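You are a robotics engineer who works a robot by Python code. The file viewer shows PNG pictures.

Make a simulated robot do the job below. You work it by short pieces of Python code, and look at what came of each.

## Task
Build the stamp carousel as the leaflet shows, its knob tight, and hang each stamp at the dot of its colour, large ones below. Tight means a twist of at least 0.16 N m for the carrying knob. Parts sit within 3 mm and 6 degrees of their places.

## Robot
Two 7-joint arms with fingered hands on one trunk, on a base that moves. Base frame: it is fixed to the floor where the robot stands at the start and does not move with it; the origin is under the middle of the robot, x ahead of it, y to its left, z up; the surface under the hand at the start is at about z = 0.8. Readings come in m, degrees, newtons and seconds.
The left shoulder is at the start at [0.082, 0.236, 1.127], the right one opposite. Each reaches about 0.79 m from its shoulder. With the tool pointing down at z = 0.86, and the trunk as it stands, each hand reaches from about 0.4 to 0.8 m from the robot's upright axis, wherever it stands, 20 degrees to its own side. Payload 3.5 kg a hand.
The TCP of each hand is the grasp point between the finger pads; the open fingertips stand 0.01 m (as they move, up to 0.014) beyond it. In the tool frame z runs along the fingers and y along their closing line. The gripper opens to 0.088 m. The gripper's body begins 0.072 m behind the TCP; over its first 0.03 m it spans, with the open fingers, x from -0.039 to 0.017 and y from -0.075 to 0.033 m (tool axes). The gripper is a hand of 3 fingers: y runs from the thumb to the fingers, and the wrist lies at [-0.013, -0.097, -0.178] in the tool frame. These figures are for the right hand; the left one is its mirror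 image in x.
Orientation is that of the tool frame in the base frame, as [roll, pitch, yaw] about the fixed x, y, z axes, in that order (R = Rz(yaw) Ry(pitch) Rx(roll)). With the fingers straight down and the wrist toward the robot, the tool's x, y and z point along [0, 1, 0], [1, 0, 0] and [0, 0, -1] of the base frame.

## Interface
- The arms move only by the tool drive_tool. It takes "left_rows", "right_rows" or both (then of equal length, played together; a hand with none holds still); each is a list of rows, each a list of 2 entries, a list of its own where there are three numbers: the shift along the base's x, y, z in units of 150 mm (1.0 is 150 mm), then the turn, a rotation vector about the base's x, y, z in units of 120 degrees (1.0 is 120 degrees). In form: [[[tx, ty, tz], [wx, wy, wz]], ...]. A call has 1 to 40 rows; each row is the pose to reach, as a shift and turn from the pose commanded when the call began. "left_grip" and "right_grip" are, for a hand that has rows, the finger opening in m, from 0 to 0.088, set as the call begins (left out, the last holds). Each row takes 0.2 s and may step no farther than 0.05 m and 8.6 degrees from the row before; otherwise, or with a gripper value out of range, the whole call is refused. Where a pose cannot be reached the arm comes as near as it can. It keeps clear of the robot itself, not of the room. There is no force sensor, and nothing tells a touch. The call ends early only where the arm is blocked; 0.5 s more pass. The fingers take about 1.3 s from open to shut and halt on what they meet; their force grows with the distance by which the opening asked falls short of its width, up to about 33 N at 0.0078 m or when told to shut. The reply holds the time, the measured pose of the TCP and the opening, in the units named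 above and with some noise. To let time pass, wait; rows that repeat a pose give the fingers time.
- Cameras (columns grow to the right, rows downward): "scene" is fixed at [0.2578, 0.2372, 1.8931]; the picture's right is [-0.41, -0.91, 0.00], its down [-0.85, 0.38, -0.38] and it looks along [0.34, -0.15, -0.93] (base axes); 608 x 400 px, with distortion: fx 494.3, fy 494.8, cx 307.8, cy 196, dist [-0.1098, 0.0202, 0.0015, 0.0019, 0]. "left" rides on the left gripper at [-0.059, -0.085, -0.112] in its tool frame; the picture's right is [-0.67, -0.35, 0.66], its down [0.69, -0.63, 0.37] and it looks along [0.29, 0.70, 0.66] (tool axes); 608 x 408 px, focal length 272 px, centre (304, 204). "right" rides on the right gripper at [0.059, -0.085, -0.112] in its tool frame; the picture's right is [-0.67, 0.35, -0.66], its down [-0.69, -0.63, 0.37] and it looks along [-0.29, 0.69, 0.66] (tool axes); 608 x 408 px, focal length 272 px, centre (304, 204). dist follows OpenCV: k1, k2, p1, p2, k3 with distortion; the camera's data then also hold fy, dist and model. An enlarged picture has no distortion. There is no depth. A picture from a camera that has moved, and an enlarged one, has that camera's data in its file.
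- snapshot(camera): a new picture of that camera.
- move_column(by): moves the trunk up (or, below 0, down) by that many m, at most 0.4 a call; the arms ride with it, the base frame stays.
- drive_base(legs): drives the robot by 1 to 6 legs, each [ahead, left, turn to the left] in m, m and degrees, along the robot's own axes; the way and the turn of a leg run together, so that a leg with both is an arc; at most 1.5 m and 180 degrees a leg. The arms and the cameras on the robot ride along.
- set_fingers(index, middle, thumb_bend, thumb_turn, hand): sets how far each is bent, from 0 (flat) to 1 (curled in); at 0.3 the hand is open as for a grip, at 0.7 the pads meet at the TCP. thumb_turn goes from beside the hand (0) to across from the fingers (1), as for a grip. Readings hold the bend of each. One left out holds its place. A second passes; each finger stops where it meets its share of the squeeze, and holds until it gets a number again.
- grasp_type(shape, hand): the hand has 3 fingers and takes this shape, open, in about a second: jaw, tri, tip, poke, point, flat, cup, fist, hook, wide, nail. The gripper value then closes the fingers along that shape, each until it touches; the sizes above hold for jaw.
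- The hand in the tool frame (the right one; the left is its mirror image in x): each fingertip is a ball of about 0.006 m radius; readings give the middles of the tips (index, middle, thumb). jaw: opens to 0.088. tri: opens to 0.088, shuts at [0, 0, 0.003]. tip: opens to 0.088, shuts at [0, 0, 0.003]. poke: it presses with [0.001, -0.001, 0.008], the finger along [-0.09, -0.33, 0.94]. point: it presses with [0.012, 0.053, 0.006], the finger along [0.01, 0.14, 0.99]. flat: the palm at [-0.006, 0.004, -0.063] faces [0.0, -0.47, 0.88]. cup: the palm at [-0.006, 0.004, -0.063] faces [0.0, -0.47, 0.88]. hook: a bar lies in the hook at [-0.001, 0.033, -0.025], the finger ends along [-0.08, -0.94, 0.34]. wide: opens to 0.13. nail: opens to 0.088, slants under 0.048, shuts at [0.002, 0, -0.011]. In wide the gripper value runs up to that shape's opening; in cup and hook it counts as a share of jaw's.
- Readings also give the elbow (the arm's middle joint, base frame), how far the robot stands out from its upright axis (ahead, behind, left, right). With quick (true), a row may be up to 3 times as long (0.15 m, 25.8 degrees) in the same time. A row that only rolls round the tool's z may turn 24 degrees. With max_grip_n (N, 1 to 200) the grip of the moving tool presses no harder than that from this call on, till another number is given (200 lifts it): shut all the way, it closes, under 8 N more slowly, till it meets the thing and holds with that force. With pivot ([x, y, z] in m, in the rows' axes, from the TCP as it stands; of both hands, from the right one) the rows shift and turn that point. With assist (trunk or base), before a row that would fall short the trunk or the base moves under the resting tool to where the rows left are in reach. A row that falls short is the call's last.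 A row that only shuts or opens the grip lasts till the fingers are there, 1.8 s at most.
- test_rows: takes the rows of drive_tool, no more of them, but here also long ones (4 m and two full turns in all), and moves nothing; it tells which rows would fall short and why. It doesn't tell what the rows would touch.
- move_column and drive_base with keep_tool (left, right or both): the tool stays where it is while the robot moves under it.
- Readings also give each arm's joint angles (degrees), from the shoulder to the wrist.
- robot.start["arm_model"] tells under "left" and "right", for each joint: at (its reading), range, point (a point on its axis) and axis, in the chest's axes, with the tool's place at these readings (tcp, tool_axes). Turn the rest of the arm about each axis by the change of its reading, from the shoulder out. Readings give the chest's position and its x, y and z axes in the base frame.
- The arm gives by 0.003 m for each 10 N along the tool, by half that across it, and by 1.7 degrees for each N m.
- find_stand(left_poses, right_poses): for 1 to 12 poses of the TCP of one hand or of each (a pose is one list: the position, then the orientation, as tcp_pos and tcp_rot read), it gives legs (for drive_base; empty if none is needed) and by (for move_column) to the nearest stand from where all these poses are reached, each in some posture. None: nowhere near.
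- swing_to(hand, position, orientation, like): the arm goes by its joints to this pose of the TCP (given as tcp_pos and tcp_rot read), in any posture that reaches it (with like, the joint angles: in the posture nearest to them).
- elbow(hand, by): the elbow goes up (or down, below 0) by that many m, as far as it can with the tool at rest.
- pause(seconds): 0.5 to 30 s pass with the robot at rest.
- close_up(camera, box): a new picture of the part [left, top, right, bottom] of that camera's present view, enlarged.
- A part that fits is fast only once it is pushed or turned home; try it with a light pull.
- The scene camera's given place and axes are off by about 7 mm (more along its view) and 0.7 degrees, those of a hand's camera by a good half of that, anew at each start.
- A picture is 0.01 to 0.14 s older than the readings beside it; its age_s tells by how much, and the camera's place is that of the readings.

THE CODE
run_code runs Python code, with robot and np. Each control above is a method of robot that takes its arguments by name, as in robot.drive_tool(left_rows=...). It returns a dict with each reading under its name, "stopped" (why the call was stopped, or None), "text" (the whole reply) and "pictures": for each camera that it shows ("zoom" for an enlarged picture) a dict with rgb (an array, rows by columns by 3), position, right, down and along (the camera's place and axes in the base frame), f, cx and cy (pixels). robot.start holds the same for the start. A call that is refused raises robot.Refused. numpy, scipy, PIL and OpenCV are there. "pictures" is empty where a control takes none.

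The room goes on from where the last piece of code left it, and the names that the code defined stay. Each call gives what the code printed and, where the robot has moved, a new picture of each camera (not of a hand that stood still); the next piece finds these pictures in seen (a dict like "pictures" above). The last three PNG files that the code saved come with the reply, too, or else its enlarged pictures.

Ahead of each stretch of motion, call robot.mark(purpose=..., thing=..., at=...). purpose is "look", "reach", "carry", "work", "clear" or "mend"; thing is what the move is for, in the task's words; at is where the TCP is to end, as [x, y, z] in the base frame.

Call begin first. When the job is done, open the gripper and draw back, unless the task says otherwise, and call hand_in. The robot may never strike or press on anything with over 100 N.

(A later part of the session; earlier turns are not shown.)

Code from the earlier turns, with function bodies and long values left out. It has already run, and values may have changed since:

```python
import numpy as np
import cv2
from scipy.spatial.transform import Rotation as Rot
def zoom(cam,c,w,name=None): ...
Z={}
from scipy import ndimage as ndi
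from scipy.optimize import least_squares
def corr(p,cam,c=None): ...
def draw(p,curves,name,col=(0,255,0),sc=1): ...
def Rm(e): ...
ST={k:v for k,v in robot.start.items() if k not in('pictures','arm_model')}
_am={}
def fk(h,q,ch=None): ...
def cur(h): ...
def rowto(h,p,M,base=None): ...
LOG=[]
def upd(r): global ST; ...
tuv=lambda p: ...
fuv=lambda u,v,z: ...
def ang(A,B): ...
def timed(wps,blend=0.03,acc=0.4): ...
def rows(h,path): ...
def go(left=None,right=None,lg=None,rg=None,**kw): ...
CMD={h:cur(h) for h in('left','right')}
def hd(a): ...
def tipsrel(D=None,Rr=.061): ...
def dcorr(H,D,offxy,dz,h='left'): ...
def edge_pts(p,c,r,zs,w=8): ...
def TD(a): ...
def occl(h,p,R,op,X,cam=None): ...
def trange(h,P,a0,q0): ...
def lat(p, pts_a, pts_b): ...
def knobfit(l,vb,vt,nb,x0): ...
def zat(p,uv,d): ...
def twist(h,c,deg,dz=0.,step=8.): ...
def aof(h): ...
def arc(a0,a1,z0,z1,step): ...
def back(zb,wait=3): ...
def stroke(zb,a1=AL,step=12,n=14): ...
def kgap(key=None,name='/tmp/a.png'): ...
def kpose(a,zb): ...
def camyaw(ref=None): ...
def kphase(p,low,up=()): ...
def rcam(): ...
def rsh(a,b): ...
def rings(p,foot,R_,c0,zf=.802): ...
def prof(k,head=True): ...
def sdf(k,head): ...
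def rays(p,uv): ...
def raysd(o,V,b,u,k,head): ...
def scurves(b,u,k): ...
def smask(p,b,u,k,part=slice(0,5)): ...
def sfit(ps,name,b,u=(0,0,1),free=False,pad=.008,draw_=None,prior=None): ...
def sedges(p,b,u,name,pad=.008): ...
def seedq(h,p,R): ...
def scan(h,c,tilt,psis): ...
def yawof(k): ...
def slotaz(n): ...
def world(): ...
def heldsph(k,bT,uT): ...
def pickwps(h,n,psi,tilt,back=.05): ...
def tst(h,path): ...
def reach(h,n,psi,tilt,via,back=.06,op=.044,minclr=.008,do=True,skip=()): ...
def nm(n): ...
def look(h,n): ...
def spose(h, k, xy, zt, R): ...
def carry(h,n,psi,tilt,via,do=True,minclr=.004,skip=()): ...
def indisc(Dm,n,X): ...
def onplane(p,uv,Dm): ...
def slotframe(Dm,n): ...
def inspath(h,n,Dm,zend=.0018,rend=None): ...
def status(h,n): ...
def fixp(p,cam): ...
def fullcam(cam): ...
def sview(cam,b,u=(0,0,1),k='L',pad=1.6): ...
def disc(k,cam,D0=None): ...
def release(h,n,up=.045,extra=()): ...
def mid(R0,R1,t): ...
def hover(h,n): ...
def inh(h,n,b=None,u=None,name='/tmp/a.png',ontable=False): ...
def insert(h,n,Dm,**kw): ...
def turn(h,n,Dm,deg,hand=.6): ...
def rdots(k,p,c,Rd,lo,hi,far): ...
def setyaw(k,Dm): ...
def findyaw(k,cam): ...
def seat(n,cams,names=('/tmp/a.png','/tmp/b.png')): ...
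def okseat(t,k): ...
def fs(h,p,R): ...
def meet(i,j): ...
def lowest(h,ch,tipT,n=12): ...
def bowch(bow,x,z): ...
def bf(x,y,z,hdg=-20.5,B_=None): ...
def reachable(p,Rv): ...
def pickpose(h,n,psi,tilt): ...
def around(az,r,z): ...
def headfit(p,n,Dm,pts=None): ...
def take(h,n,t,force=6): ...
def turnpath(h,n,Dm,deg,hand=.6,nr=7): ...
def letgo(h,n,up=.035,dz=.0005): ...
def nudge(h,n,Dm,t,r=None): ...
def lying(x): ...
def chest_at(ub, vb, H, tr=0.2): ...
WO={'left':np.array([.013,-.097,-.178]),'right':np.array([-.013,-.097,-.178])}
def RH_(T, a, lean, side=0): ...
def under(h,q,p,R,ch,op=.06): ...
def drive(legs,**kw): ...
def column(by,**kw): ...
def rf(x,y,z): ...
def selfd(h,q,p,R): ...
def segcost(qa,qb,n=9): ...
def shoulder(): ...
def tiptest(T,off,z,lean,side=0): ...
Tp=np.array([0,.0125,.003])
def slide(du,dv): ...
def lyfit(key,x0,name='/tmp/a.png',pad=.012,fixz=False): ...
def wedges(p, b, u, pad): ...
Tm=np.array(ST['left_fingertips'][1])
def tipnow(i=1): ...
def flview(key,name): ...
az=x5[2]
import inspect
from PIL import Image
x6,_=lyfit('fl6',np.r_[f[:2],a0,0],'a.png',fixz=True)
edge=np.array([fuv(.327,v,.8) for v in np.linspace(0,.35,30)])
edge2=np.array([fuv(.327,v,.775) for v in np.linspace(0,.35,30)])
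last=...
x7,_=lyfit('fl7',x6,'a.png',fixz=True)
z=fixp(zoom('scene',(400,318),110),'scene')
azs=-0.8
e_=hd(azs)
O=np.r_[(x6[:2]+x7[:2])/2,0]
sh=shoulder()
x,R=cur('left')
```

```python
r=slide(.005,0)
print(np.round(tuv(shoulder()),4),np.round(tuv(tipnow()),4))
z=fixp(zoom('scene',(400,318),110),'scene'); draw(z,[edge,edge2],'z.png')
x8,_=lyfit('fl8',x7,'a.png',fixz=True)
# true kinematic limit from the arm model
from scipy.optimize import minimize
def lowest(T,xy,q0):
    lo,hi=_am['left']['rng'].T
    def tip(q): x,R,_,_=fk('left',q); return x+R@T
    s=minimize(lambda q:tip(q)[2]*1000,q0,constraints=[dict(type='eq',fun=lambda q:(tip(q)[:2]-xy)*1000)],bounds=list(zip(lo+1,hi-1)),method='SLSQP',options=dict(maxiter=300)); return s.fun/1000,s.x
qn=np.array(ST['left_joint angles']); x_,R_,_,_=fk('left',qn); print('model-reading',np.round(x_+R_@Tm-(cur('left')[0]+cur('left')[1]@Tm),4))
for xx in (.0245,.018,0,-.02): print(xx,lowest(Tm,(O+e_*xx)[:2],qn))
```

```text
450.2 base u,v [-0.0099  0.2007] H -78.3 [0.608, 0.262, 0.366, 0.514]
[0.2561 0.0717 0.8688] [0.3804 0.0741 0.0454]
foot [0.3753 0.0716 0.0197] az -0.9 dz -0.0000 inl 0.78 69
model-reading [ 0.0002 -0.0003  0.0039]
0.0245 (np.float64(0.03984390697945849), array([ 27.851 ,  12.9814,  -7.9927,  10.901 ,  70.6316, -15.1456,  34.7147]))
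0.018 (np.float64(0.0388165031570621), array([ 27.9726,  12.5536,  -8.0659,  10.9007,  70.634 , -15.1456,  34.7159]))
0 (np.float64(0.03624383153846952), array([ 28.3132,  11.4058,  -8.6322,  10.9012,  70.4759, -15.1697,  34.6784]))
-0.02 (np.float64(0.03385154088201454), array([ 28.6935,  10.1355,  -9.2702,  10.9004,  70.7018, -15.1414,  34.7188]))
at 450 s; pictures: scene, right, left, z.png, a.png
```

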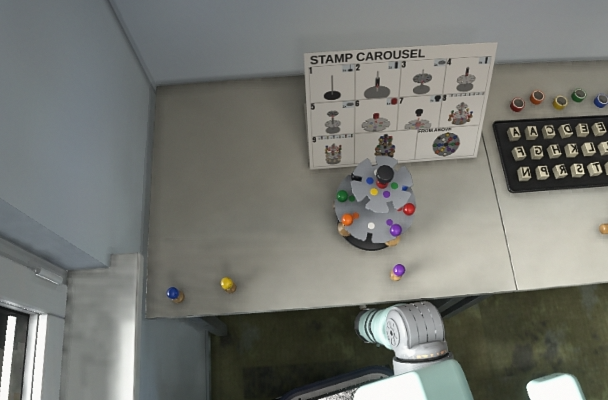

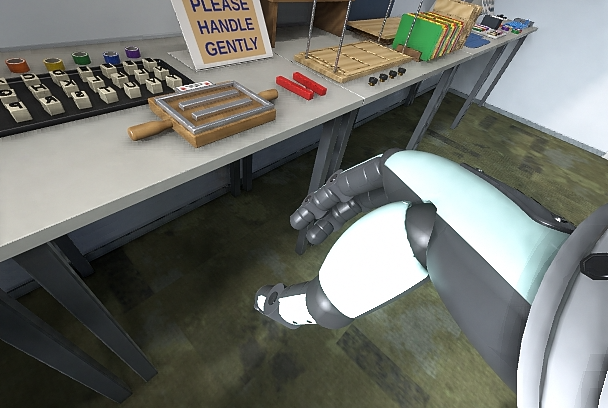

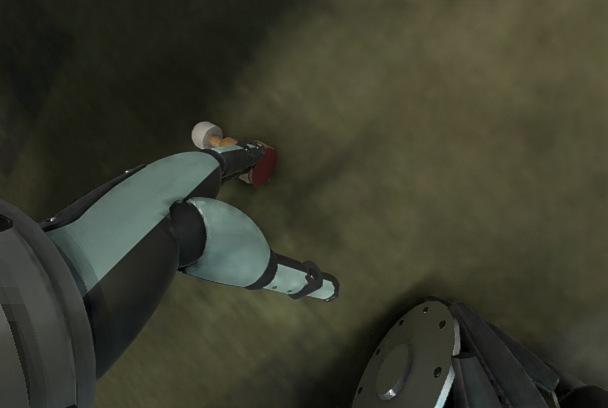

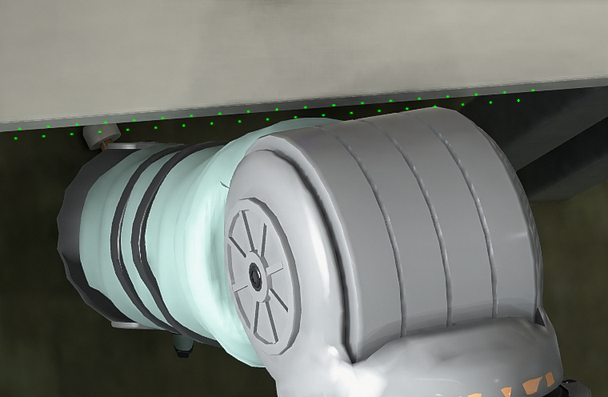

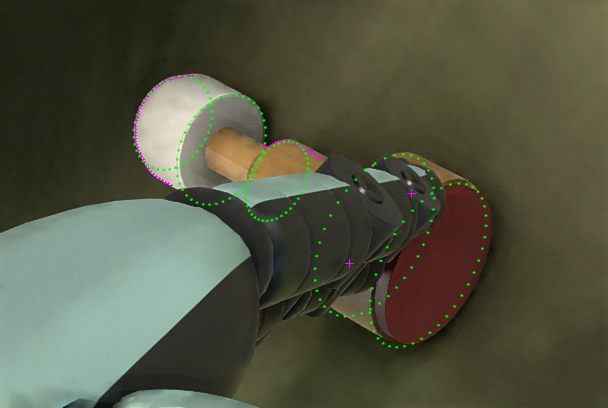

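```python
x,R=CMD['left']; Tm2=np.array([.009,.0893,-.016]); tip0=x+R@Tm2
O=tipnow()-fuv(.0048,.0024,0); O[2]=-.0004   # floor level in the frame of the commands
l_=hd(azs+90)
def tippose(xx,zz,lat=0):
    tip=O+e_*xx+l_*lat+[0,0,zz]; d0=tip0-sh; d=tip-sh
    Rn=Rot.align_vectors([d/np.linalg.norm(d)],[d0/np.linalg.norm(d0)])[0].as_matrix()@R_h
    return tip-Rn@Tm2,Rn
sh=shoulder(); R_h=R.copy()
w=x+R@WO['left']; print('wrist off the line',np.cross((w-sh),(tip0-sh)/np.linalg.norm(tip0-sh)))
print('now',(tip0-O)@e_,(tip0-O)@l_,tip0[2]-O[2])
path=[tippose(.014,.0455),tippose(.024,.044),tippose(.0275,.041),tippose(.0275,.039),tippose(.0275,.039)]
tst('left',path)
robot.mark(purpose='mend',thing='large white stamp',at=[float(a) for a in path[-1][0]])
r=go(left=path)
t=tipnow(); print('tip',(t-O)@e_,(t-O)@l_,t[2]-O[2],ST['left_fingertips'][1],ST['trunk travel left (down, up)'],np.round(tuv(ST['left_elbow']),3))
x9,pe=lyfit('fl9',x8,'a.png',fixz=True); b=lying(x9)[0]; print('rel',(t-b)@e_,(t-b)@l_)
z=fixp(zoom('scene',(400,318),110),'scene'); draw(z,[edge,edge2],'z.png')
```

```text
wrist off the line [-0.0009 -0.0038  0.0001]
now 0.00516665391755281 0.00031270114413488857 0.04602517790853618
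   every row is in reach
left t 451.3 at [ 0.327  -0.0457  0.0803] err mm [ 1.  -1.3 -0.6] deg [-0.07 -0.02  0.1 ] open 0.089 q [23.2, 13.7, -10.1, 21.3, 47.6, -18.5, 60.1]
tip 0.028698783466806866 -0.0008217037341547971 0.03816958929006736 [0.0094, 0.0895, -0.0158] [0.0, 0.454] [0.313 0.108 0.565]
foot [0.3757 0.0707 0.0197] az -1.5 dz 0.0000 inl 0.54 195
rel 0.028903929338414132 0.0002275621531858818
at 451 s; pictures: scene, left, a.png, z.png
```

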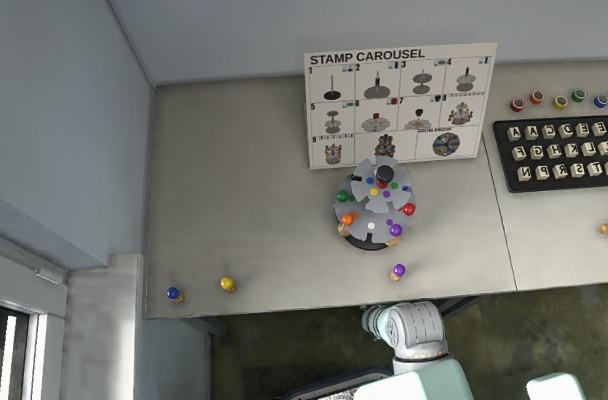

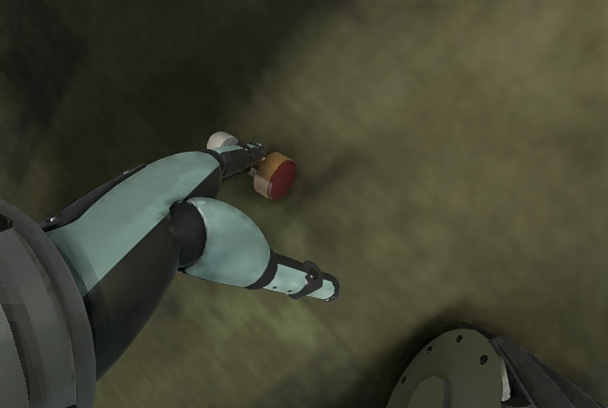

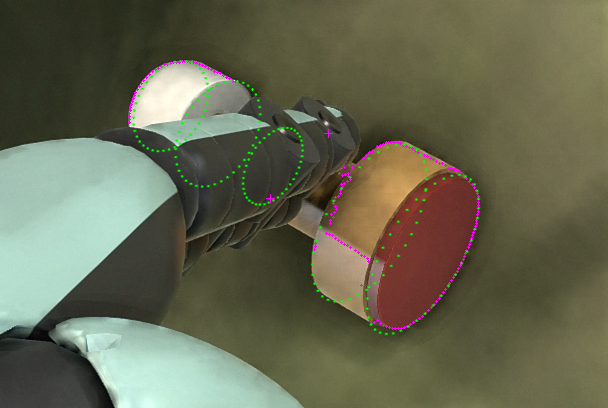

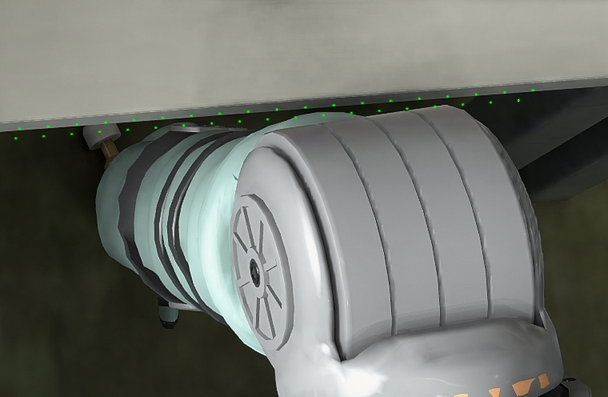

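```python
def ballat(th,h=.0217,y=.038):
    # place (x along the lying stamp from its foot, z) of a point fixed to the stamp as it tips by th about its lowest rim
    t=np.radians(th)
    if th<=0: px,hp,yp=.01386,.016,0
    elif th<=26.6: px,hp,yp=-.00014,.002,0
    else: px,hp,yp=-.00014-np.hypot(.002,.001),0,.001
    return np.array([px+(h-hp)*np.cos(t)-(y-yp)*np.sin(t),(h-hp)*np.sin(t)+(y-yp)*np.cos(t)])
for th in (-6.5,0,6,12,18,24,30,40,50,60): print(th,np.round(ballat(th),4))
O1=O.copy(); O=O+e_*(-.0007)   # the last fit had the tip 1.4 mm farther out than commanded
path=[tippose(.0262,.0378),tippose(*ballat(-6.5)+[0,.0003]),tippose(*ballat(-3)+[0,.0002]),tippose(*ballat(0)+[0,.0002]),tippose(*ballat(3)+[0,.0002]),tippose(*ballat(6)+[0,.0003])]
path.append(path[-1])
r=go(left=path)
def tipped(x):
    th=np.radians(x[3]); u=hd(x[2])*np.cos(th)+[0,0,np.sin(th)]
    z=max(.018*np.cos(th)-.016*np.sin(th),.018*np.cos(th)-.002*np.sin(th),.017*np.cos(th))
    return np.r_[x[:2],z],u
def tfit(key,x0,name='a.png'):
    x=np.array(x0,float); b,u=tipped(x); p=sview('left',b,u,'L',1.6); Z[key]=p
    for it,fs in enumerate((2,.6,.3)):
        b,u=tipped(x); e=wedges(p,b,u,.012 if it==0 else .004); o,V=rays(p,e)
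        s=least_squares(lambda y:raysd(o,V,*tipped(y),'L',True)*1000,x,x_scale=[.001,.001,1,1],loss='cauchy',f_scale=fs); x=s.x
    b,u=tipped(x); q=dict(p); q['rgb']=(255*np.clip(p['rgb']/255*1.8,0,1)).astype(np.uint8)
    for a in e: cv2.circle(q['rgb'],(int(a[0]),int(a[1])),1,(255,0,255),-1)
    t=tipnow(); draw(q,scurves(b,u,'L')+[t[None]],name); up=np.cross(u,hd(x[2]+90)); d=t-b
    print('foot x %.4f lat %.4f az %.1f tilt %.1f'%((b-O)@e_,(b-O)@l_,x[2],x[3]),'| ball h %.4f y %.4f lat %.4f'%(d@u,d@up+.018,d@hd(x[2]+90)),'inl %.2f'%np.mean(np.abs(s.fun)<.4),len(e),ST['left_fingertips'][1]); return x
t=tipnow(); print('tip',(t-O)@e_,(t-O)@l_,t[2]-O[2])
xt=tfit('fl10',np.r_[(O+e_*(-.004))[:2],azs,6])
```

```text
-6.5 [0.0238 0.0371]
0 [0.0196 0.038 ]
6 [0.0155 0.0399]
12 [0.0112 0.0413]
18 [0.0069 0.0422]
24 [0.0024 0.0427]
30 [-0.0021  0.0429]
40 [-0.0095  0.0423]
50 [-0.0168  0.0404]
60 [-0.0236  0.0373]
left t 452.8 at [ 0.3134 -0.044   0.083 ] err mm [-0.5  0.2 -0.2] deg [0.03 0.05 0.06] open 0.089 q [21.2, 13.3, -10.0, 26.2, 42.7, -21.1, 66.3]
tip 0.015064556075644085 0.0006534754470589446 0.03957932896921425
foot x -0.0095 lat -0.0017 az -0.2 tilt 5.2 | ball h 0.0264 y 0.0371 lat 0.0021 inl 0.47 93 [0.0094, 0.0895, -0.0158]
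at 453 s; pictures: scene, left, a.png
```

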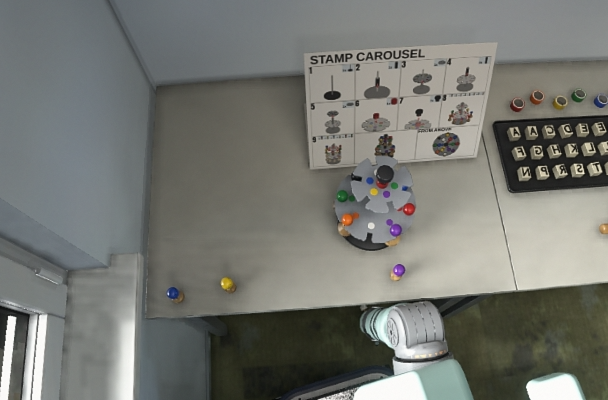

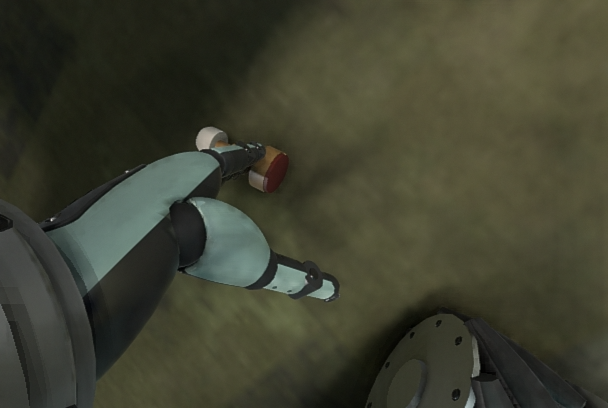

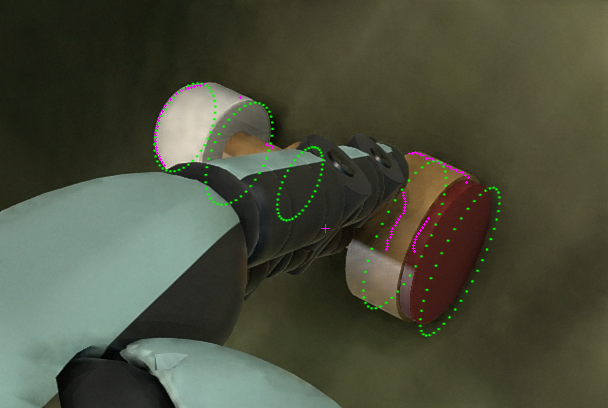

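```python
p=Z['fl10']; im=p['rgb'].astype(float)
g=(255*np.clip(im/255*2.2,0,1)**.8).astype(np.uint8); g=cv2.resize(g,None,fx=2,fy=2,interpolation=cv2.INTER_CUBIC)
for a in range(0,608,50): cv2.line(g,(2*a,0),(2*a,8),(255,255,0),1); cv2.putText(g,str(a),(2*a+2,20),0,.4,(255,255,0))
for a in range(0,408,50): cv2.line(g,(0,2*a),(8,2*a),(255,255,0),1); cv2.putText(g,str(a),(10,2*a+4),0,.4,(255,255,0))
Image.fromarray(g).save('a.png')
for pt in [(450,280),(470,290),(420,330),(370,280),(360,310),(430,180),(450,150),(180,120),(140,120),(500,230),(380,200)]: print(pt,im[pt[1]-2:pt[1]+3,pt[0]-2:pt[0]+3].mean((0,1)).round())
```

```text
(450, 280) [35. 16. 12.]
(470, 290) [27. 27. 17.]
(420, 330) [23. 24. 13.]
(370, 280) [67. 59. 48.]
(360, 310) [19. 19. 11.]
(430, 180) [73. 56. 31.]
(450, 150) [32. 31. 20.]
(180, 120) [114. 110. 101.]
(140, 120) [23. 23. 15.]
(500, 230) [30. 29. 19.]
(380, 200) [20. 20. 16.]
at 453 s; pictures: a.png
```

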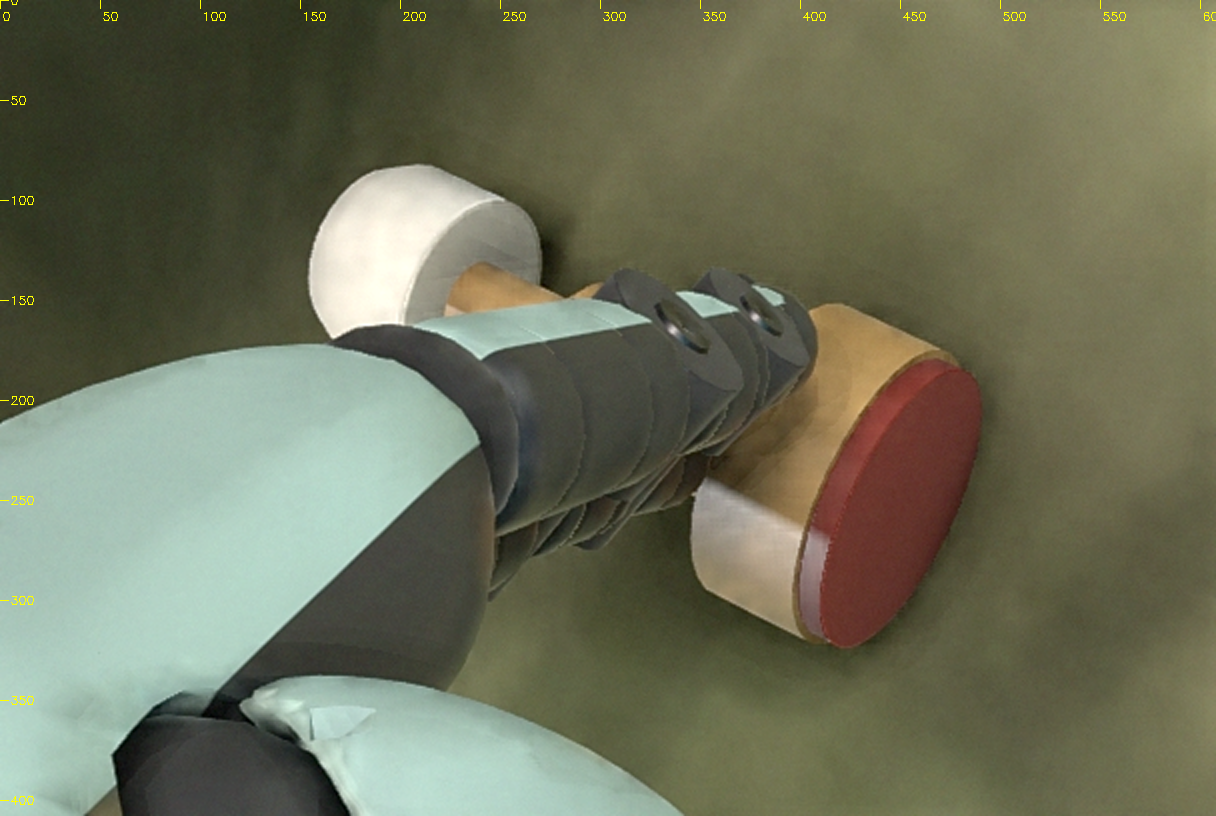

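```python
def wedges(p,b,u,pad):
    im=cv2.GaussianBlur(p['rgb'].astype(np.float32),(0,0),1.0); r_,g_,b_=im[...,0],im[...,1],im[...,2]; px=p['f']/np.linalg.norm(b+u*.03-p['position']); near=ndi.distance_transform_edt(smask(p,b,u,'L')==0)<pad*px
    m=((r_>g_*1.17)&(r_>22))|((im.mean(2)>50)&(b_>.76*g_)&(r_>.98*g_))
    m=ndi.binary_fill_holes(ndi.binary_closing(ndi.binary_opening(m&near,iterations=1),iterations=2)); lab,n=ndi.label(m); sz=np.bincount(lab.ravel()); m=(sz[lab]>(px*.004)**2)&m
    g=ndi.gaussian_filter(m.astype(float),2); gy,gx=np.gradient(g); pts=[]; ts=np.arange(-4,4.01,.25)
    for c in cv2.findContours(m.astype(np.uint8),cv2.RETR_EXTERNAL,cv2.CHAIN_APPROX_NONE)[0]:
        for x,y in c[::max(1,int(px*.0007)),0]:
            n_=-np.array([gx[y,x],gy[y,x]]); n_/=np.linalg.norm(n_)+1e-9; xo,yo=np.round([x,y]+6*n_).astype(int)
            if 5<xo<m.shape[1]-5 and 5<yo<m.shape[0]-5 and near[yo,xo] and b_[yo,xo]<.74*g_[yo,xo] and .85*g_[yo,xo]<r_[yo,xo]<1.12*g_[yo,xo]:
                pr=np.array([ndi.map_coordinates(im[...,k],[y+ts*n_[1],x+ts*n_[0]],order=1) for k in range(3)]).T
                dv=pr[0]-pr[-1]; w_=(pr-pr[-1])@dv/(dv@dv+1e-9); t_=ts[0]+.25*np.clip(w_,0,1).sum()-.125
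                pts.append([x+.5+t_*n_[0],y+.5+t_*n_[1]])
    return np.array(pts).reshape(-1,2)
def psd(o,V,b,u,pr):
    t0=V@(b+u*.035-o); T=t0[:,None]+np.arange(-.05,.05,.0003); X=o-b+V[:,None]*T[...,None]; h=X@u; r=np.sqrt(np.maximum((X**2).sum(-1)-h**2,0))
    P=np.stack([r,h],-1); best=np.full(r.shape,1.); 
    for a,c in zip(pr[:-1],pr[1:]):
        d=c-a; t=np.clip((P-a)@d/(d@d+1e-12),0,1); best=np.minimum(best,np.linalg.norm(P-a-t[...,None]*d,axis=-1))
    ins=(h>pr[0,1])&(h<pr[-1,1])&(r<np.interp(h,pr[1:,1]+np.arange(len(pr)-1)*1e-7,pr[1:,0]))
    return np.where(ins,-best,best).min(1)
def pro2(y):
    rr,hr,hf,hc,hb,hh,rh,ht,rt=y
    return np.array([[0,0],[rr,0],[rr,hr],[.018,hr],[.018,hf],[.009,hc],[.009,hb],[.0044,hb+.0034],[.0044,hh],[rh,hh],[rh-.0002,hh+.0043],[rt,ht-.0035],[.007,ht-.0008],[0,ht]])
p=Z['fl6']; b,u=lying(x6); e=wedges(p,b,u,.006); o,V=rays(p,e)
y0=np.array([.017,.003,.016,.0208,.0436,.0597,.0125,.078,.0108])
def pose6(v): return v[:3],hd(v[3])*np.cos(np.radians(v[4]))+[0,0,np.sin(np.radians(v[4]))]
s=least_squares(lambda v:np.r_[psd(o,V,*pose6(v),pro2(v[5:]))*1000,(v[5:]-y0)*200],np.r_[b,x6[2],-6.5,y0],x_scale=[.001]*3+[1,1]+[.001]*9,loss='cauchy',f_scale=.2,diff_step=None)
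print(np.round(s.x,4),np.mean(np.abs(s.fun)<.2),len(e)); PR2=pro2(s.x[5:])
def rings(b,u,pr,idx=(1,2,3,4,5,6,9,11)):
    e1=np.cross(u,[0.3,.9,0.1]); e1/=np.linalg.norm(e1); e2=np.cross(u,e1); a=np.linspace(0,2*np.pi,50,endpoint=False)
    return [b+u*h+r*(np.outer(np.cos(a),e1)+np.outer(np.sin(a),e2)) for r,h in pr[list(idx)]]
q=dict(p); q['rgb']=(255*np.clip(p['rgb']/255*1.6,0,1)).astype(np.uint8)
for a in e: cv2.circle(q['rgb'],(int(a[0]),int(a[1])),0,(255,0,255),-1)
draw(q,rings(*pose6(s.x),PR2),'a.png',sc=2)
```

```text
[ 0.3791 -0.0626  0.0184 -0.7054 -6.4811  0.0171  0.0031  0.0157  0.0208  0.0443  0.0608  0.0127  0.0783  0.0114] 0.8870056497175142 345
at 453 s; pictures: a.png
```

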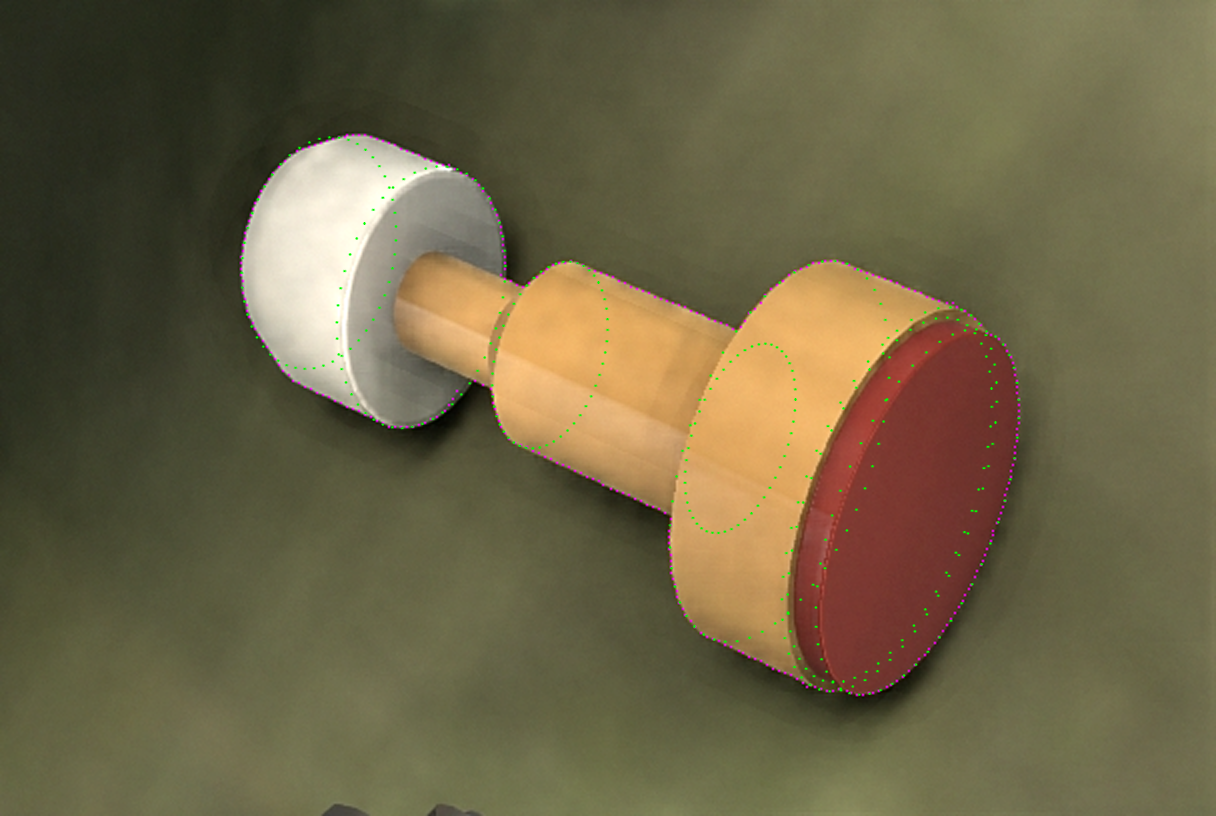

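```python
def ffit(key,b,az_,th,name='a.png',new=True):
    v=np.r_[b,az_,th]
    if new: Z[key]=sview('left',*pose6(v),'L',1.6)
    p=Z[key]
    for it,fs in enumerate((2,.5,.2)):
        b,u=pose6(v); e=wedges(p,b,u,.012 if it==0 else .004); o,V=rays(p,e)
        s=least_squares(lambda y:psd(o,V,*pose6(y),PR2)*1000,v,x_scale=[.001]*3+[1,1],loss='cauchy',f_scale=fs); v=s.x
    b,u=pose6(v); q=dict(p); q['rgb']=(255*np.clip(p['rgb']/255*2,0,1)).astype(np.uint8)
    for a in e: cv2.circle(q['rgb'],(int(a[0]),int(a[1])),0,(255,0,255),-1)
    t=tipnow(); draw(q,rings(b,u,PR2)+[t[None]],name,sc=2); up=np.cross(u,hd(v[3]+90)); d=t-b
    print('foot x %.4f lat %.4f z %.4f az %.1f tilt %.1f'%((b-O)@e_,(b-O)@l_,b[2]-O[2],v[3],v[4]),'| ball h %.4f y %.4f lat %.4f'%(d@u,d@up+.018,d@hd(v[3]+90)),'inl %.2f'%np.mean(np.abs(s.fun)<.25),len(e),ST['left_fingertips'][1]); return v
v9=ffit('fl9',lying(x9)[0],-1,-6.5,new=False,name='b.png')
v10=ffit('fl10',O+e_*(-.004)+[0,0,.018],-1,4,new=False)
```

```text
foot x 0.0023 lat -0.0014 z 0.0181 az -0.4 tilt -6.4 | ball h 0.0103 y 0.0408 lat 0.0019 inl 0.87 195 [0.0094, 0.0895, -0.0158]
foot x -0.0040 lat -0.0018 z 0.0165 az 1.1 tilt -0.7 | ball h 0.0189 y 0.0413 lat 0.0019 inl 0.82 228 [0.0094, 0.0895, -0.0158]
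at 453 s; pictures: b.png, a.png
```

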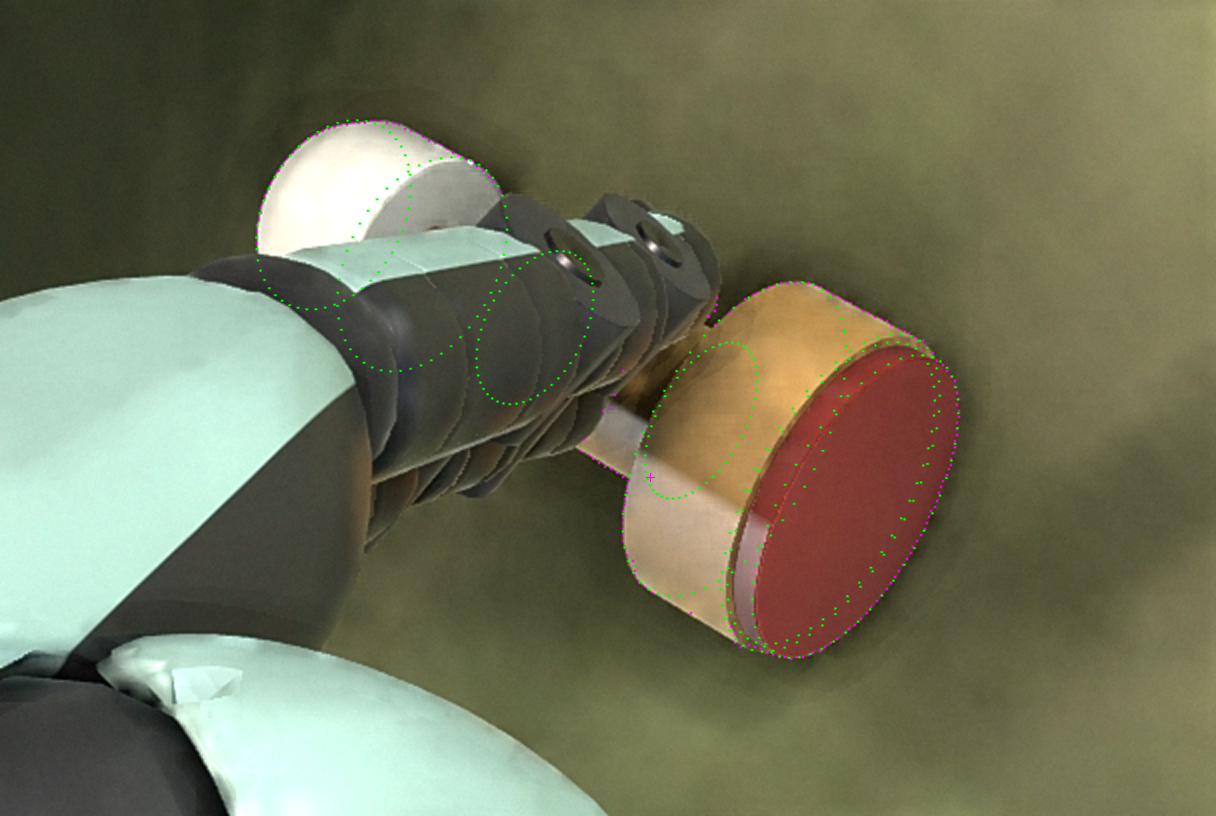

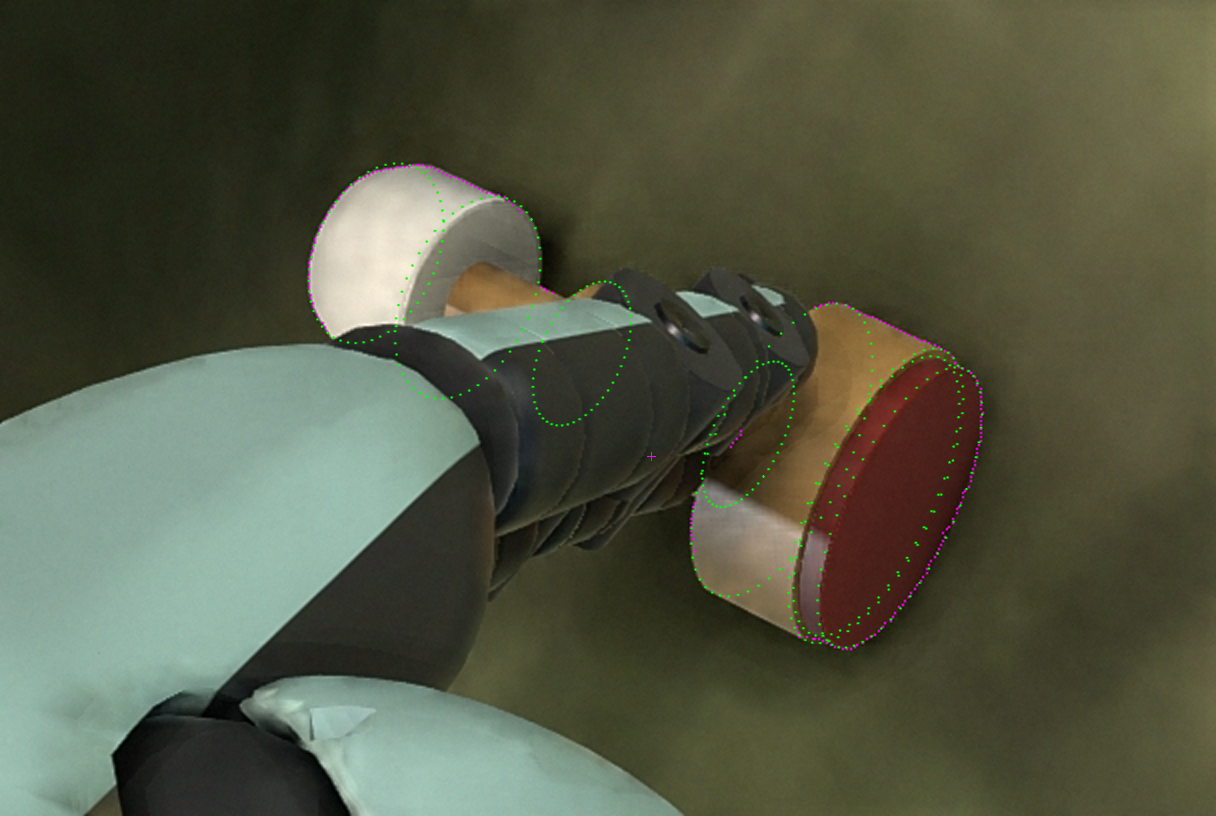

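```python
import time
def simulate(track,P,T,dt=2e-4,rec=0):
    # stamp frame: axis = body z. World: x toward the head, foot centre near x=0. track(t)->(N,3) ball aim
    N=len(P['muf']); m=.02; hc=P['hc']; It=m*.00058; Ia=m*.00011
    th=np.radians(P['th0']); ps=np.radians(P['psi0']); a=np.c_[np.cos(th)*np.cos(ps),np.cos(th)*np.sin(ps),np.sin(th)]
    z0=np.maximum(.018*np.cos(th)-.016*np.sin(th),.018*np.cos(th)-.003*np.sin(th)); X=np.c_[np.zeros(N),np.zeros(N),z0]+a*hc[:,None]
    Vv=np.zeros((N,3)); Lm=np.zeros((N,3)); k=1.2e4; cn=6.
    circ=np.array([[0,.017],[.003,.018],[.016,.018],[.0608,.0127],[.075,.0114]]); nc=len(circ)
    Sg=np.zeros((N,nc,3)); Sb=np.zeros((N,3,3)); B=track(0.).copy(); Bv=np.zeros((N,3)); mb=.02; kb=np.c_[np.full(N,4000.),P['klat'],np.full(N,3e4)]; cb=2*np.sqrt(kb*mb)*.8
    fo=np.array([[0,0,0],[-.0045,0,.011],[-.009,0,.022]]); Fmax=np.zeros(N); tmax=np.zeros(N)-90; out=[]; zv=np.array([0,0,1.]); Bp=B.copy()
    for i in range(int(T/dt)):
        La=(Lm*a).sum(1)[:,None]; w=La*a/Ia+(Lm-La*a)/It; base=X-a*hc[:,None]
        dn=-(zv-a*a[:,2:]); s_=np.linalg.norm(dn,axis=1)[:,None]; dn=dn/np.sqrt(s_**2+.02**2)
        C=base[:,None]+a[:,None]*circ[None,:,:1]+dn[:,None]*circ[None,:,1:]; rr=C-X[:,None]; vc=Vv[:,None]+np.cross(w[:,None],rr)
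        pen=-C[...,2]; Nf=np.maximum(0,k*pen-cn*vc[...,2])*(pen>0); vt=vc*[1,1,0]; Sg=Sg+vt*dt; Ft=-k*.5*Sg-2*vt; fn=np.linalg.norm(Ft,axis=2); sc=np.minimum(1,P['mug'][:,None]*Nf/(fn+1e-12))[...,None]; Ft=Ft*sc; Sg=Sg*sc
        Fc=Ft+Nf[...,None]*zv; F=Fc.sum(1); M=np.cross(rr,Fc).sum(1); Nt=Nf.sum(1)[:,None]
        wr=w*[1,1,0]; M-=1e-4*Nt*wr/np.sqrt((wr**2).sum(1)[:,None]+.3**2); M[:,2]-=np.clip(w[:,2]*.004,-P['tor']*Nt[:,0],P['tor']*Nt[:,0])
        Bc=B[:,None]+fo[None]; d=Bc-base[:,None]; h=(d*a[:,None]).sum(2); rv=d-h[...,None]*a[:,None]; r=np.linalg.norm(rv,axis=2); er=rv/(r[...,None]+1e-12)
        Fb=np.zeros((N,3)); 
        # nearest point on foot (with optional cone) and on body / head
        hcn=.016+P['cone'][:,None]; t_=np.clip(((r-.018)*(-.009)+(h-.016)*(hcn-.016))/(.009**2+(hcn-.016)**2),0,1); c1=(.018-.009*t_,.016+(hcn-.016)*t_); c0=(np.full_like(r,.018),np.clip(h,.003,.016))
        use=np.hypot(r-c0[0],h-c0[1])<np.hypot(r-c1[0],h-c1[1]); cf=(np.where(use,c0[0],c1[0]),np.where(use,c0[1],c1[1]))
        cb1=(np.full_like(r,.009),np.clip(h,.016,.0443)); cb2=(np.minimum(r,.0125),np.clip(h,.0608,.076)); use=np.hypot(r-cb1[0],h-cb1[1])<np.hypot(r-cb2[0],h-cb2[1]); cq=(np.where(use,cb1[0],cb2[0]),np.where(use,cb1[1],cb2[1]))
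        # slots: ball-foot, ball-body, finger shaft-body/head
        j=np.argmin(np.hypot(r-cq[0],h-cq[1])[:,1:],axis=1)+1; I=np.arange(N)
        cr=np.stack([cf[0][:,0],cq[0][:,0],cq[0][I,j]],1); ch=np.stack([cf[1][:,0],cq[1][:,0],cq[1][I,j]],1); ee=np.stack([er[:,0],er[:,0],er[I,j]],1); bb=np.stack([Bc[:,0],Bc[:,0],Bc[I,j]],1)
        Q=base[:,None]+a[:,None]*ch[...,None]+ee*cr[...,None]; n=Q-bb; ds=np.linalg.norm(n,axis=2); n/=ds[...,None]+1e-12; pen=.006-ds; rr=Q-X[:,None]; vr=Vv[:,None]+np.cross(w[:,None],rr)-Bv[:,None]; vn=(vr*n).sum(2)
        Nb=np.maximum(0,P['kp'][:,None]*pen-cn*.5*vn)*(pen>0); vt=vr-vn[...,None]*n; Sb=Sb-(Sb*n).sum(2)[...,None]*n+vt*dt; Ft=-k*.5*Sb-2*vt; fn=np.linalg.norm(Ft,axis=2); sc=np.minimum(1,P['muf'][:,None]*Nb/(fn+1e-12))[...,None]; Ft*=sc; Sb*=sc
        Fc=Ft+Nb[...,None]*n; Fb=Fc.sum(1); F+=Fb; M+=np.cross(rr,Fc).sum(1); Fmax=np.maximum(Fmax,np.linalg.norm(Fb,axis=1))
        Bt=track(i*dt); Bv+=dt*(-Fb+kb*(Bt-B)+cb*((Bt-Bp)/dt-Bv))/mb; Bp=Bt; B=B+Bv*dt
        Vv=Vv+dt*(F/m-9.81*zv); Lm=Lm+dt*M; X=X+Vv*dt; La=(Lm*a).sum(1)[:,None]; a=a+dt*np.cross((Lm-La*a)/It,a); a/=np.linalg.norm(a,axis=1)[:,None]
        tmax=np.maximum(tmax,np.degrees(np.arcsin(a[:,2])))
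        if rec and i%rec==0: out.append(np.c_[base,a,B,np.linalg.norm(Fb,axis=1)])
    return dict(base=X-a*hc[:,None],a=a,v=Vv,B=B,Fmax=Fmax,tmax=tmax,rec=np.array(out))
def tracker(rowsB,lag,off,T,dt=2e-4):
    # rowsB (N,n,3): start + rows, 0.2 s each; two first-order lags
    N,n,_=rowsB.shape; ts=np.arange(0,T+.01,.002); y1=rowsB[:,0].copy(); y2=y1.copy(); Y=[]
    for t in ts:
        i=min(int(t/.2),n-2); f=min(1,t/.2-i); c=rowsB[:,i]*(1-f)+rowsB[:,i+1]*f; y1+=(c-y1)*.002/lag[:,None]; y2+=(y1-y2)*.002/lag[:,None]; Y.append(y2+off)
    Y=np.array(Y)
    def tr(t): i=int(t/.002); f=t/.002-i; return Y[i]*(1-f)+Y[i+1]*f
    return tr
rng=np.random.default_rng(0)
def params(N,th0=-6.5):
    return dict(muf=rng.uniform(.8,1.6,N),mug=rng.uniform(.42,.68,N),hc=rng.uniform(.025,.029,N),th0=np.full(N,th0),psi0=rng.normal(0,2,N),klat=rng.uniform(600,2500,N),tor=rng.choice([0,.002,.005],N),cone=rng.choice([1e-5,.0048],N),kp=rng.uniform(8e3,2e4,N))
# replay of the last move
N=120; P=params(N); rw=[(.0262,.0378),ballat(-6.5)+[0,.0003],ballat(-3)+[0,.0002],ballat(0)+[0,.0002],ballat(3)+[0,.0002],ballat(6)+[0,.0003]]
rw=np.array([(.0282,0,.039)]+[(a[0],0,a[1]) for a in rw]); off=np.c_[rng.normal(-.001,.001,N),rng.normal(.001,.0008,N),rng.normal(.0005,.0008,N)]
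t0=time.time(); o_=simulate(tracker(np.repeat(rw[None],N,0),rng.uniform(.04,.1,N),off,1.6),P,1.6); print(time.time()-t0)
tl=np.degrees(np.arcsin(o_['a'][:,2])); yw=np.degrees(np.arctan2(o_['a'][:,1],o_['a'][:,0]))-P['psi0']
for i in np.argsort(P['mug'])[::4]: print('mug %.2f muf %.2f hc %.3f tor %.3f cone %.0f off'%(P['mug'][i],P['muf'][i],P['hc'][i],P['tor'][i],P['cone'][i]*1000),np.round(off[i]*1000,1),'-> x %.4f lat %.4f tilt %.1f yaw %.1f F %.1f'%(*o_['base'][i,:2],tl[i],yw[i],o_['Fmax'][i]))
```

```text
4.543705463409424
mug 0.42 muf 1.30 hc 0.028 tor 0.005 cone 5 off [-0.2  1.5  0.3] -> x -0.0059 lat -0.0002 tilt -4.6 yaw 0.5 F 0.1
mug 0.44 muf 0.81 hc 0.027 tor 0.005 cone 5 off [-1.6  1.5  0.9] -> x -0.0052 lat -0.0002 tilt -0.0 yaw 0.6 F 0.3
mug 0.44 muf 0.91 hc 0.026 tor 0.005 cone 0 off [-0.7  1.   2.8] -> x 0.0005 lat -0.0004 tilt -6.4 yaw 0.5 F 0.1
mug 0.45 muf 1.23 hc 0.025 tor 0.002 cone 0 off [-0.8  0.8  0.4] -> x -0.0051 lat -0.0004 tilt 0.0 yaw 1.3 F 0.3
mug 0.46 muf 1.32 hc 0.026 tor 0.002 cone 0 off [-0.2  1.3  0.8] -> x -0.0040 lat -0.0004 tilt 0.0 yaw 1.1 F 0.1
mug 0.47 muf 0.85 hc 0.027 tor 0.005 cone 5 off [-1.4  2.5 -0.3] -> x -0.0063 lat -0.0005 tilt -0.0 yaw 1.7 F 0.2
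mug 0.47 muf 1.54 hc 0.028 tor 0.002 cone 0 off [-1.4  1.4  1.5] -> x -0.0036 lat -0.0004 tilt -0.3 yaw 1.4 F 0.3
mug 0.49 muf 1.45 hc 0.028 tor 0.005 cone 5 off [-1.1  0.3  0.1] -> x -0.0058 lat -0.0001 tilt -0.0 yaw 0.5 F 0.6
mug 0.49 muf 1.38 hc 0.027 tor 0.002 cone 5 off [-1.1  0.3 -0.6] -> x -0.0064 lat -0.0001 tilt -0.0 yaw 0.2 F 0.6
mug 0.50 muf 1.41 hc 0.027 tor 0.002 cone 5 off [-0.4  0.1 -0.9] -> x -0.0059 lat 0.0001 tilt -0.0 yaw -0.5 F 0.4
mug 0.52 muf 1.14 hc 0.028 tor 0.002 cone 0 off [-0.5  0.7 -0.1] -> x -0.0054 lat -0.0003 tilt -0.0 yaw 0.9 F 0.2
mug 0.52 muf 0.96 hc 0.027 tor 0.000 cone 0 off [-0.3  0.6  1.2] -> x -0.0035 lat 0.0009 tilt 0.0 yaw -3.2 F 0.1
mug 0.53 muf 1.06 hc 0.028 tor 0.000 cone 5 off [-0.9  0.9  0.7] -> x -0.0037 lat -0.0057 tilt 0.0 yaw 20.9 F 0.3
mug 0.55 muf 1.47 hc 0.026 tor 0.005 cone 5 off [-0.4  0.1  0. ] -> x -0.0052 lat -0.0004 tilt 0.0 yaw 1.6 F 0.2
mug 0.55 muf 1.38 hc 0.027 tor 0.000 cone 5 off [-0.5  1.2  0.1] -> x -0.0051 lat -0.0014 tilt 0.0 yaw 4.8 F 0.2
mug 0.56 muf 0.82 hc 0.028 tor 0.005 cone 5 off [-1.1  1.6 -0. ] -> x -0.0058 lat -0.0003 tilt 0.0 yaw 1.1 F 0.2
mug 0.57 muf 0.81 hc 0.027 tor 0.002 cone 0 off [-1.7  0.4 -0.6] -> x -0.0070 lat -0.0001 tilt 0.0 yaw 0.5 F 0.1
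mug 0.57 muf 1.21 hc 0.026 tor 0.002 cone 0 off [-2.6  0.3  1.4] -> x -0.0053 lat -0.0001 tilt 0.0 yaw 0.3 F 1.3
mug 0.58 muf 1.39 hc 0.026 tor 0.005 cone 0 off [-0.3  0.9 -0. ] -> x -0.0051 lat -0.0000 tilt 0.0 yaw -0.1 F 0.1
mug 0.59 muf 1.16 hc 0.025 tor 0.000 cone 5 off [-0.3  0.5  0.4] -> x -0.0043 lat -0.0029 tilt 0.1 yaw 10.4 F 0.1
mug 0.60 muf 1.05 hc 0.029 tor 0.005 cone 5 off [-1.   1.1  1.2] -> x -0.0039 lat -0.0004 tilt 0.1 yaw 1.2 F 0.2
mug 0.61 muf 1.38 hc 0.026 tor 0.005 cone 5 off [-2.6  0.8  1.2] -> x -0.0057 lat -0.0000 tilt 0.1 yaw 0.0 F 1.4
mug 0.62 muf 1.11 hc 0.028 tor 0.002 cone 5 off [0.2 1.2 0.8] -> x -0.0037 lat 0.0000 tilt 0.1 yaw 0.0 F 0.1
mug 0.63 muf 0.92 hc 0.027 tor 0.005 cone 5 off [-1.3  2.1  1. ] -> x -0.0046 lat -0.0004 tilt 0.5 yaw 1.6 F 0.3
mug 0.64 muf 1.34 hc 0.028 tor 0.000 cone 5 off [-1.9 -0.2 -0.3] -> x -0.0070 lat -0.0029 tilt -0.5 yaw 9.8 F 1.0
mug 0.65 muf 1.01 hc 0.027 tor 0.002 cone 0 off [-2.1  1.8  1.1] -> x -0.0053 lat -0.0007 tilt 0.7 yaw 3.2 F 0.6
mug 0.65 muf 1.29 hc 0.028 tor 0.000 cone 0 off [-1.  -1.3  0.6] -> x -0.0027 lat 0.0082 tilt 0.1 yaw -30.3 F 0.4
mug 0.66 muf 1.18 hc 0.025 tor 0.005 cone 5 off [-2.1  0.5  0.5] -> x -0.0048 lat 0.0000 tilt 8.8 yaw -0.1 F 0.8
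mug 0.67 muf 1.04 hc 0.028 tor 0.002 cone 0 off [-1.9 -1.   0.6] -> x -0.0059 lat 0.0004 tilt 0.3 yaw -1.7 F 0.4
mug 0.67 muf 1.56 hc 0.026 tor 0.002 cone 0 off [-1.7  0.1  0. ] -> x -0.0064 lat 0.0003 tilt 0.1 yaw -1.7 F 0.5
at 453 s; pictures: none, as the robot has not moved
```

```python
def trial(cands,n=60,seed=1,T=None,show=True):
    global rng
    rng=np.random.default_rng(seed); P=params(n,0.); al=np.radians(rng.uniform(35,60,n)); lat=rng.normal(.0013,.0008,n); P['psi0']=rng.normal(0,1,n)
    rho=.018+.00598*np.sin(al); st=np.c_[.016+.00598*np.cos(al),lat,.018+np.sqrt(rho**2-lat**2)]; lag=rng.uniform(.04,.1,n)
    K=max(len(c) for c in cands)+1; RW=np.array([np.r_[[[0,0,0]],c,[c[-1]]*(K-len(c))] for c in cands],float)/1000
    T=T or .2*(K-1)+.9; M=len(cands); PP={k:np.tile(v,M) for k,v in P.items()}
    o=simulate(tracker(np.repeat(RW,n,0),np.tile(lag,M),np.tile(st,(M,1)),T),PP,T,dt=2.5e-4); tl=np.degrees(np.arcsin(o['a'][:,2])).reshape(M,n); o['tl']=tl; o['P']=P; o['al']=al; o['lat']=lat
    b=o['base'].reshape(M,n,3); F=o['Fmax'].reshape(M,n); tm=o['tmax'].reshape(M,n); yw=np.degrees(np.arctan2(o['a'][:,1],o['a'][:,0])).reshape(M,n)
    if show:
        for i in range(M):
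            up=tl[i]>70; print(i,'up %.2f (tor0 %.2f, tor>0 %.2f; mug<.5 %.2f)'%(up.mean(),up[P['tor']==0].mean(),up[P['tor']>0].mean(),up[P['mug']<.5].mean()),'F med %.1f max %.1f'%(np.median(F[i]),F[i].max()),'x up %.3f'%(np.median(b[i,up,0]) if up.any() else 0),'| fails: tmax',np.round(np.percentile(tm[i,~up],[10,50,90])) if (~up).any() else '','big yaw',int((np.abs(yw[i,~up])>30).sum()))
    return o
def line(x,z,slope,v,lat,end=-72):
    out=[]
    while x>end: x-=v*200; z-=v*200*np.tan(np.radians(slope)); out.append((x,lat,z))
    return out
C=[]
C.append([(-1,0,-.4),(-5.5,0,1),(-10,0,1.8)]+line(-10,1.8,7,.2,0))                    # straight on from here
C.append([(-1,0,-.6),(-5.5,0,.6),(-10,0,1.2)]+line(-10,1.2,5,.2,0))
C.append([(-6,0,0)]+line(-6,0,0,.2,0))
back=[(5.5,-1.2,-.5),(6.5,-1.2,-3.5)]
for z1,z2,z3,sl,v in [(-3.5,-2,-.8,3,.2),(-3.5,-2,-.8,0,.2),(-3.5,-2,-.8,6,.2),(-3.5,-2.5,-1.5,0,.2),(-3.5,-2.5,-1.5,3,.12),(-3.5,-2.5,-1.5,3,.24)]:
    C.append(back+[(1.5,-1.2,z1),(-4,-1.2,z2),(-10,-1.2,z3)]+line(-10,z3,sl,v,-1.2))
t0=time.time(); o_=trial(C); print(time.time()-t0)
```

```text
0 up 0.27 (tor0 0.05, tor>0 0.38; mug<.5 0.35) F med 8.4 max 12.4 x up -0.018 | fails: tmax [54. 89. 89.] big yaw 44
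1 up 0.32 (tor0 0.10, tor>0 0.44; mug<.5 0.35) F med 9.5 max 13.0 x up -0.018 | fails: tmax [53. 89. 90.] big yaw 41
2 up 0.32 (tor0 0.14, tor>0 0.41; mug<.5 0.05) F med 11.2 max 14.9 x up -0.018 | fails: tmax [ 0. 55. 89.] big yaw 24
3 up 0.67 (tor0 0.33, tor>0 0.85; mug<.5 0.70) F med 9.8 max 22.5 x up -0.030 | fails: tmax [38. 82. 89.] big yaw 20
4 up 0.35 (tor0 0.29, tor>0 0.38; mug<.5 0.30) F med 3.8 max 15.2 x up -0.018 | fails: tmax [ 0.  0. 89.] big yaw 20
5 up 0.80 (tor0 0.62, tor>0 0.90; mug<.5 0.75) F med 14.9 max 29.7 x up -0.023 | fails: tmax [28. 81. 89.] big yaw 12
6 up 0.52 (tor0 0.24, tor>0 0.67; mug<.5 0.35) F med 6.2 max 16.6 x up -0.017 | fails: tmax [ 0. 44. 89.] big yaw 19
7 up 0.85 (tor0 0.57, tor>0 1.00; mug<.5 0.85) F med 11.5 max 23.4 x up -0.017 | fails: tmax [11. 54. 67.] big yaw 9
8 up 0.53 (tor0 0.33, tor>0 0.64; mug<.5 0.55) F med 12.4 max 23.1 x up -0.018 | fails: tmax [58. 89. 90.] big yaw 28
17.878765106201172
at 453 s; pictures: none, as the robot has not moved
```

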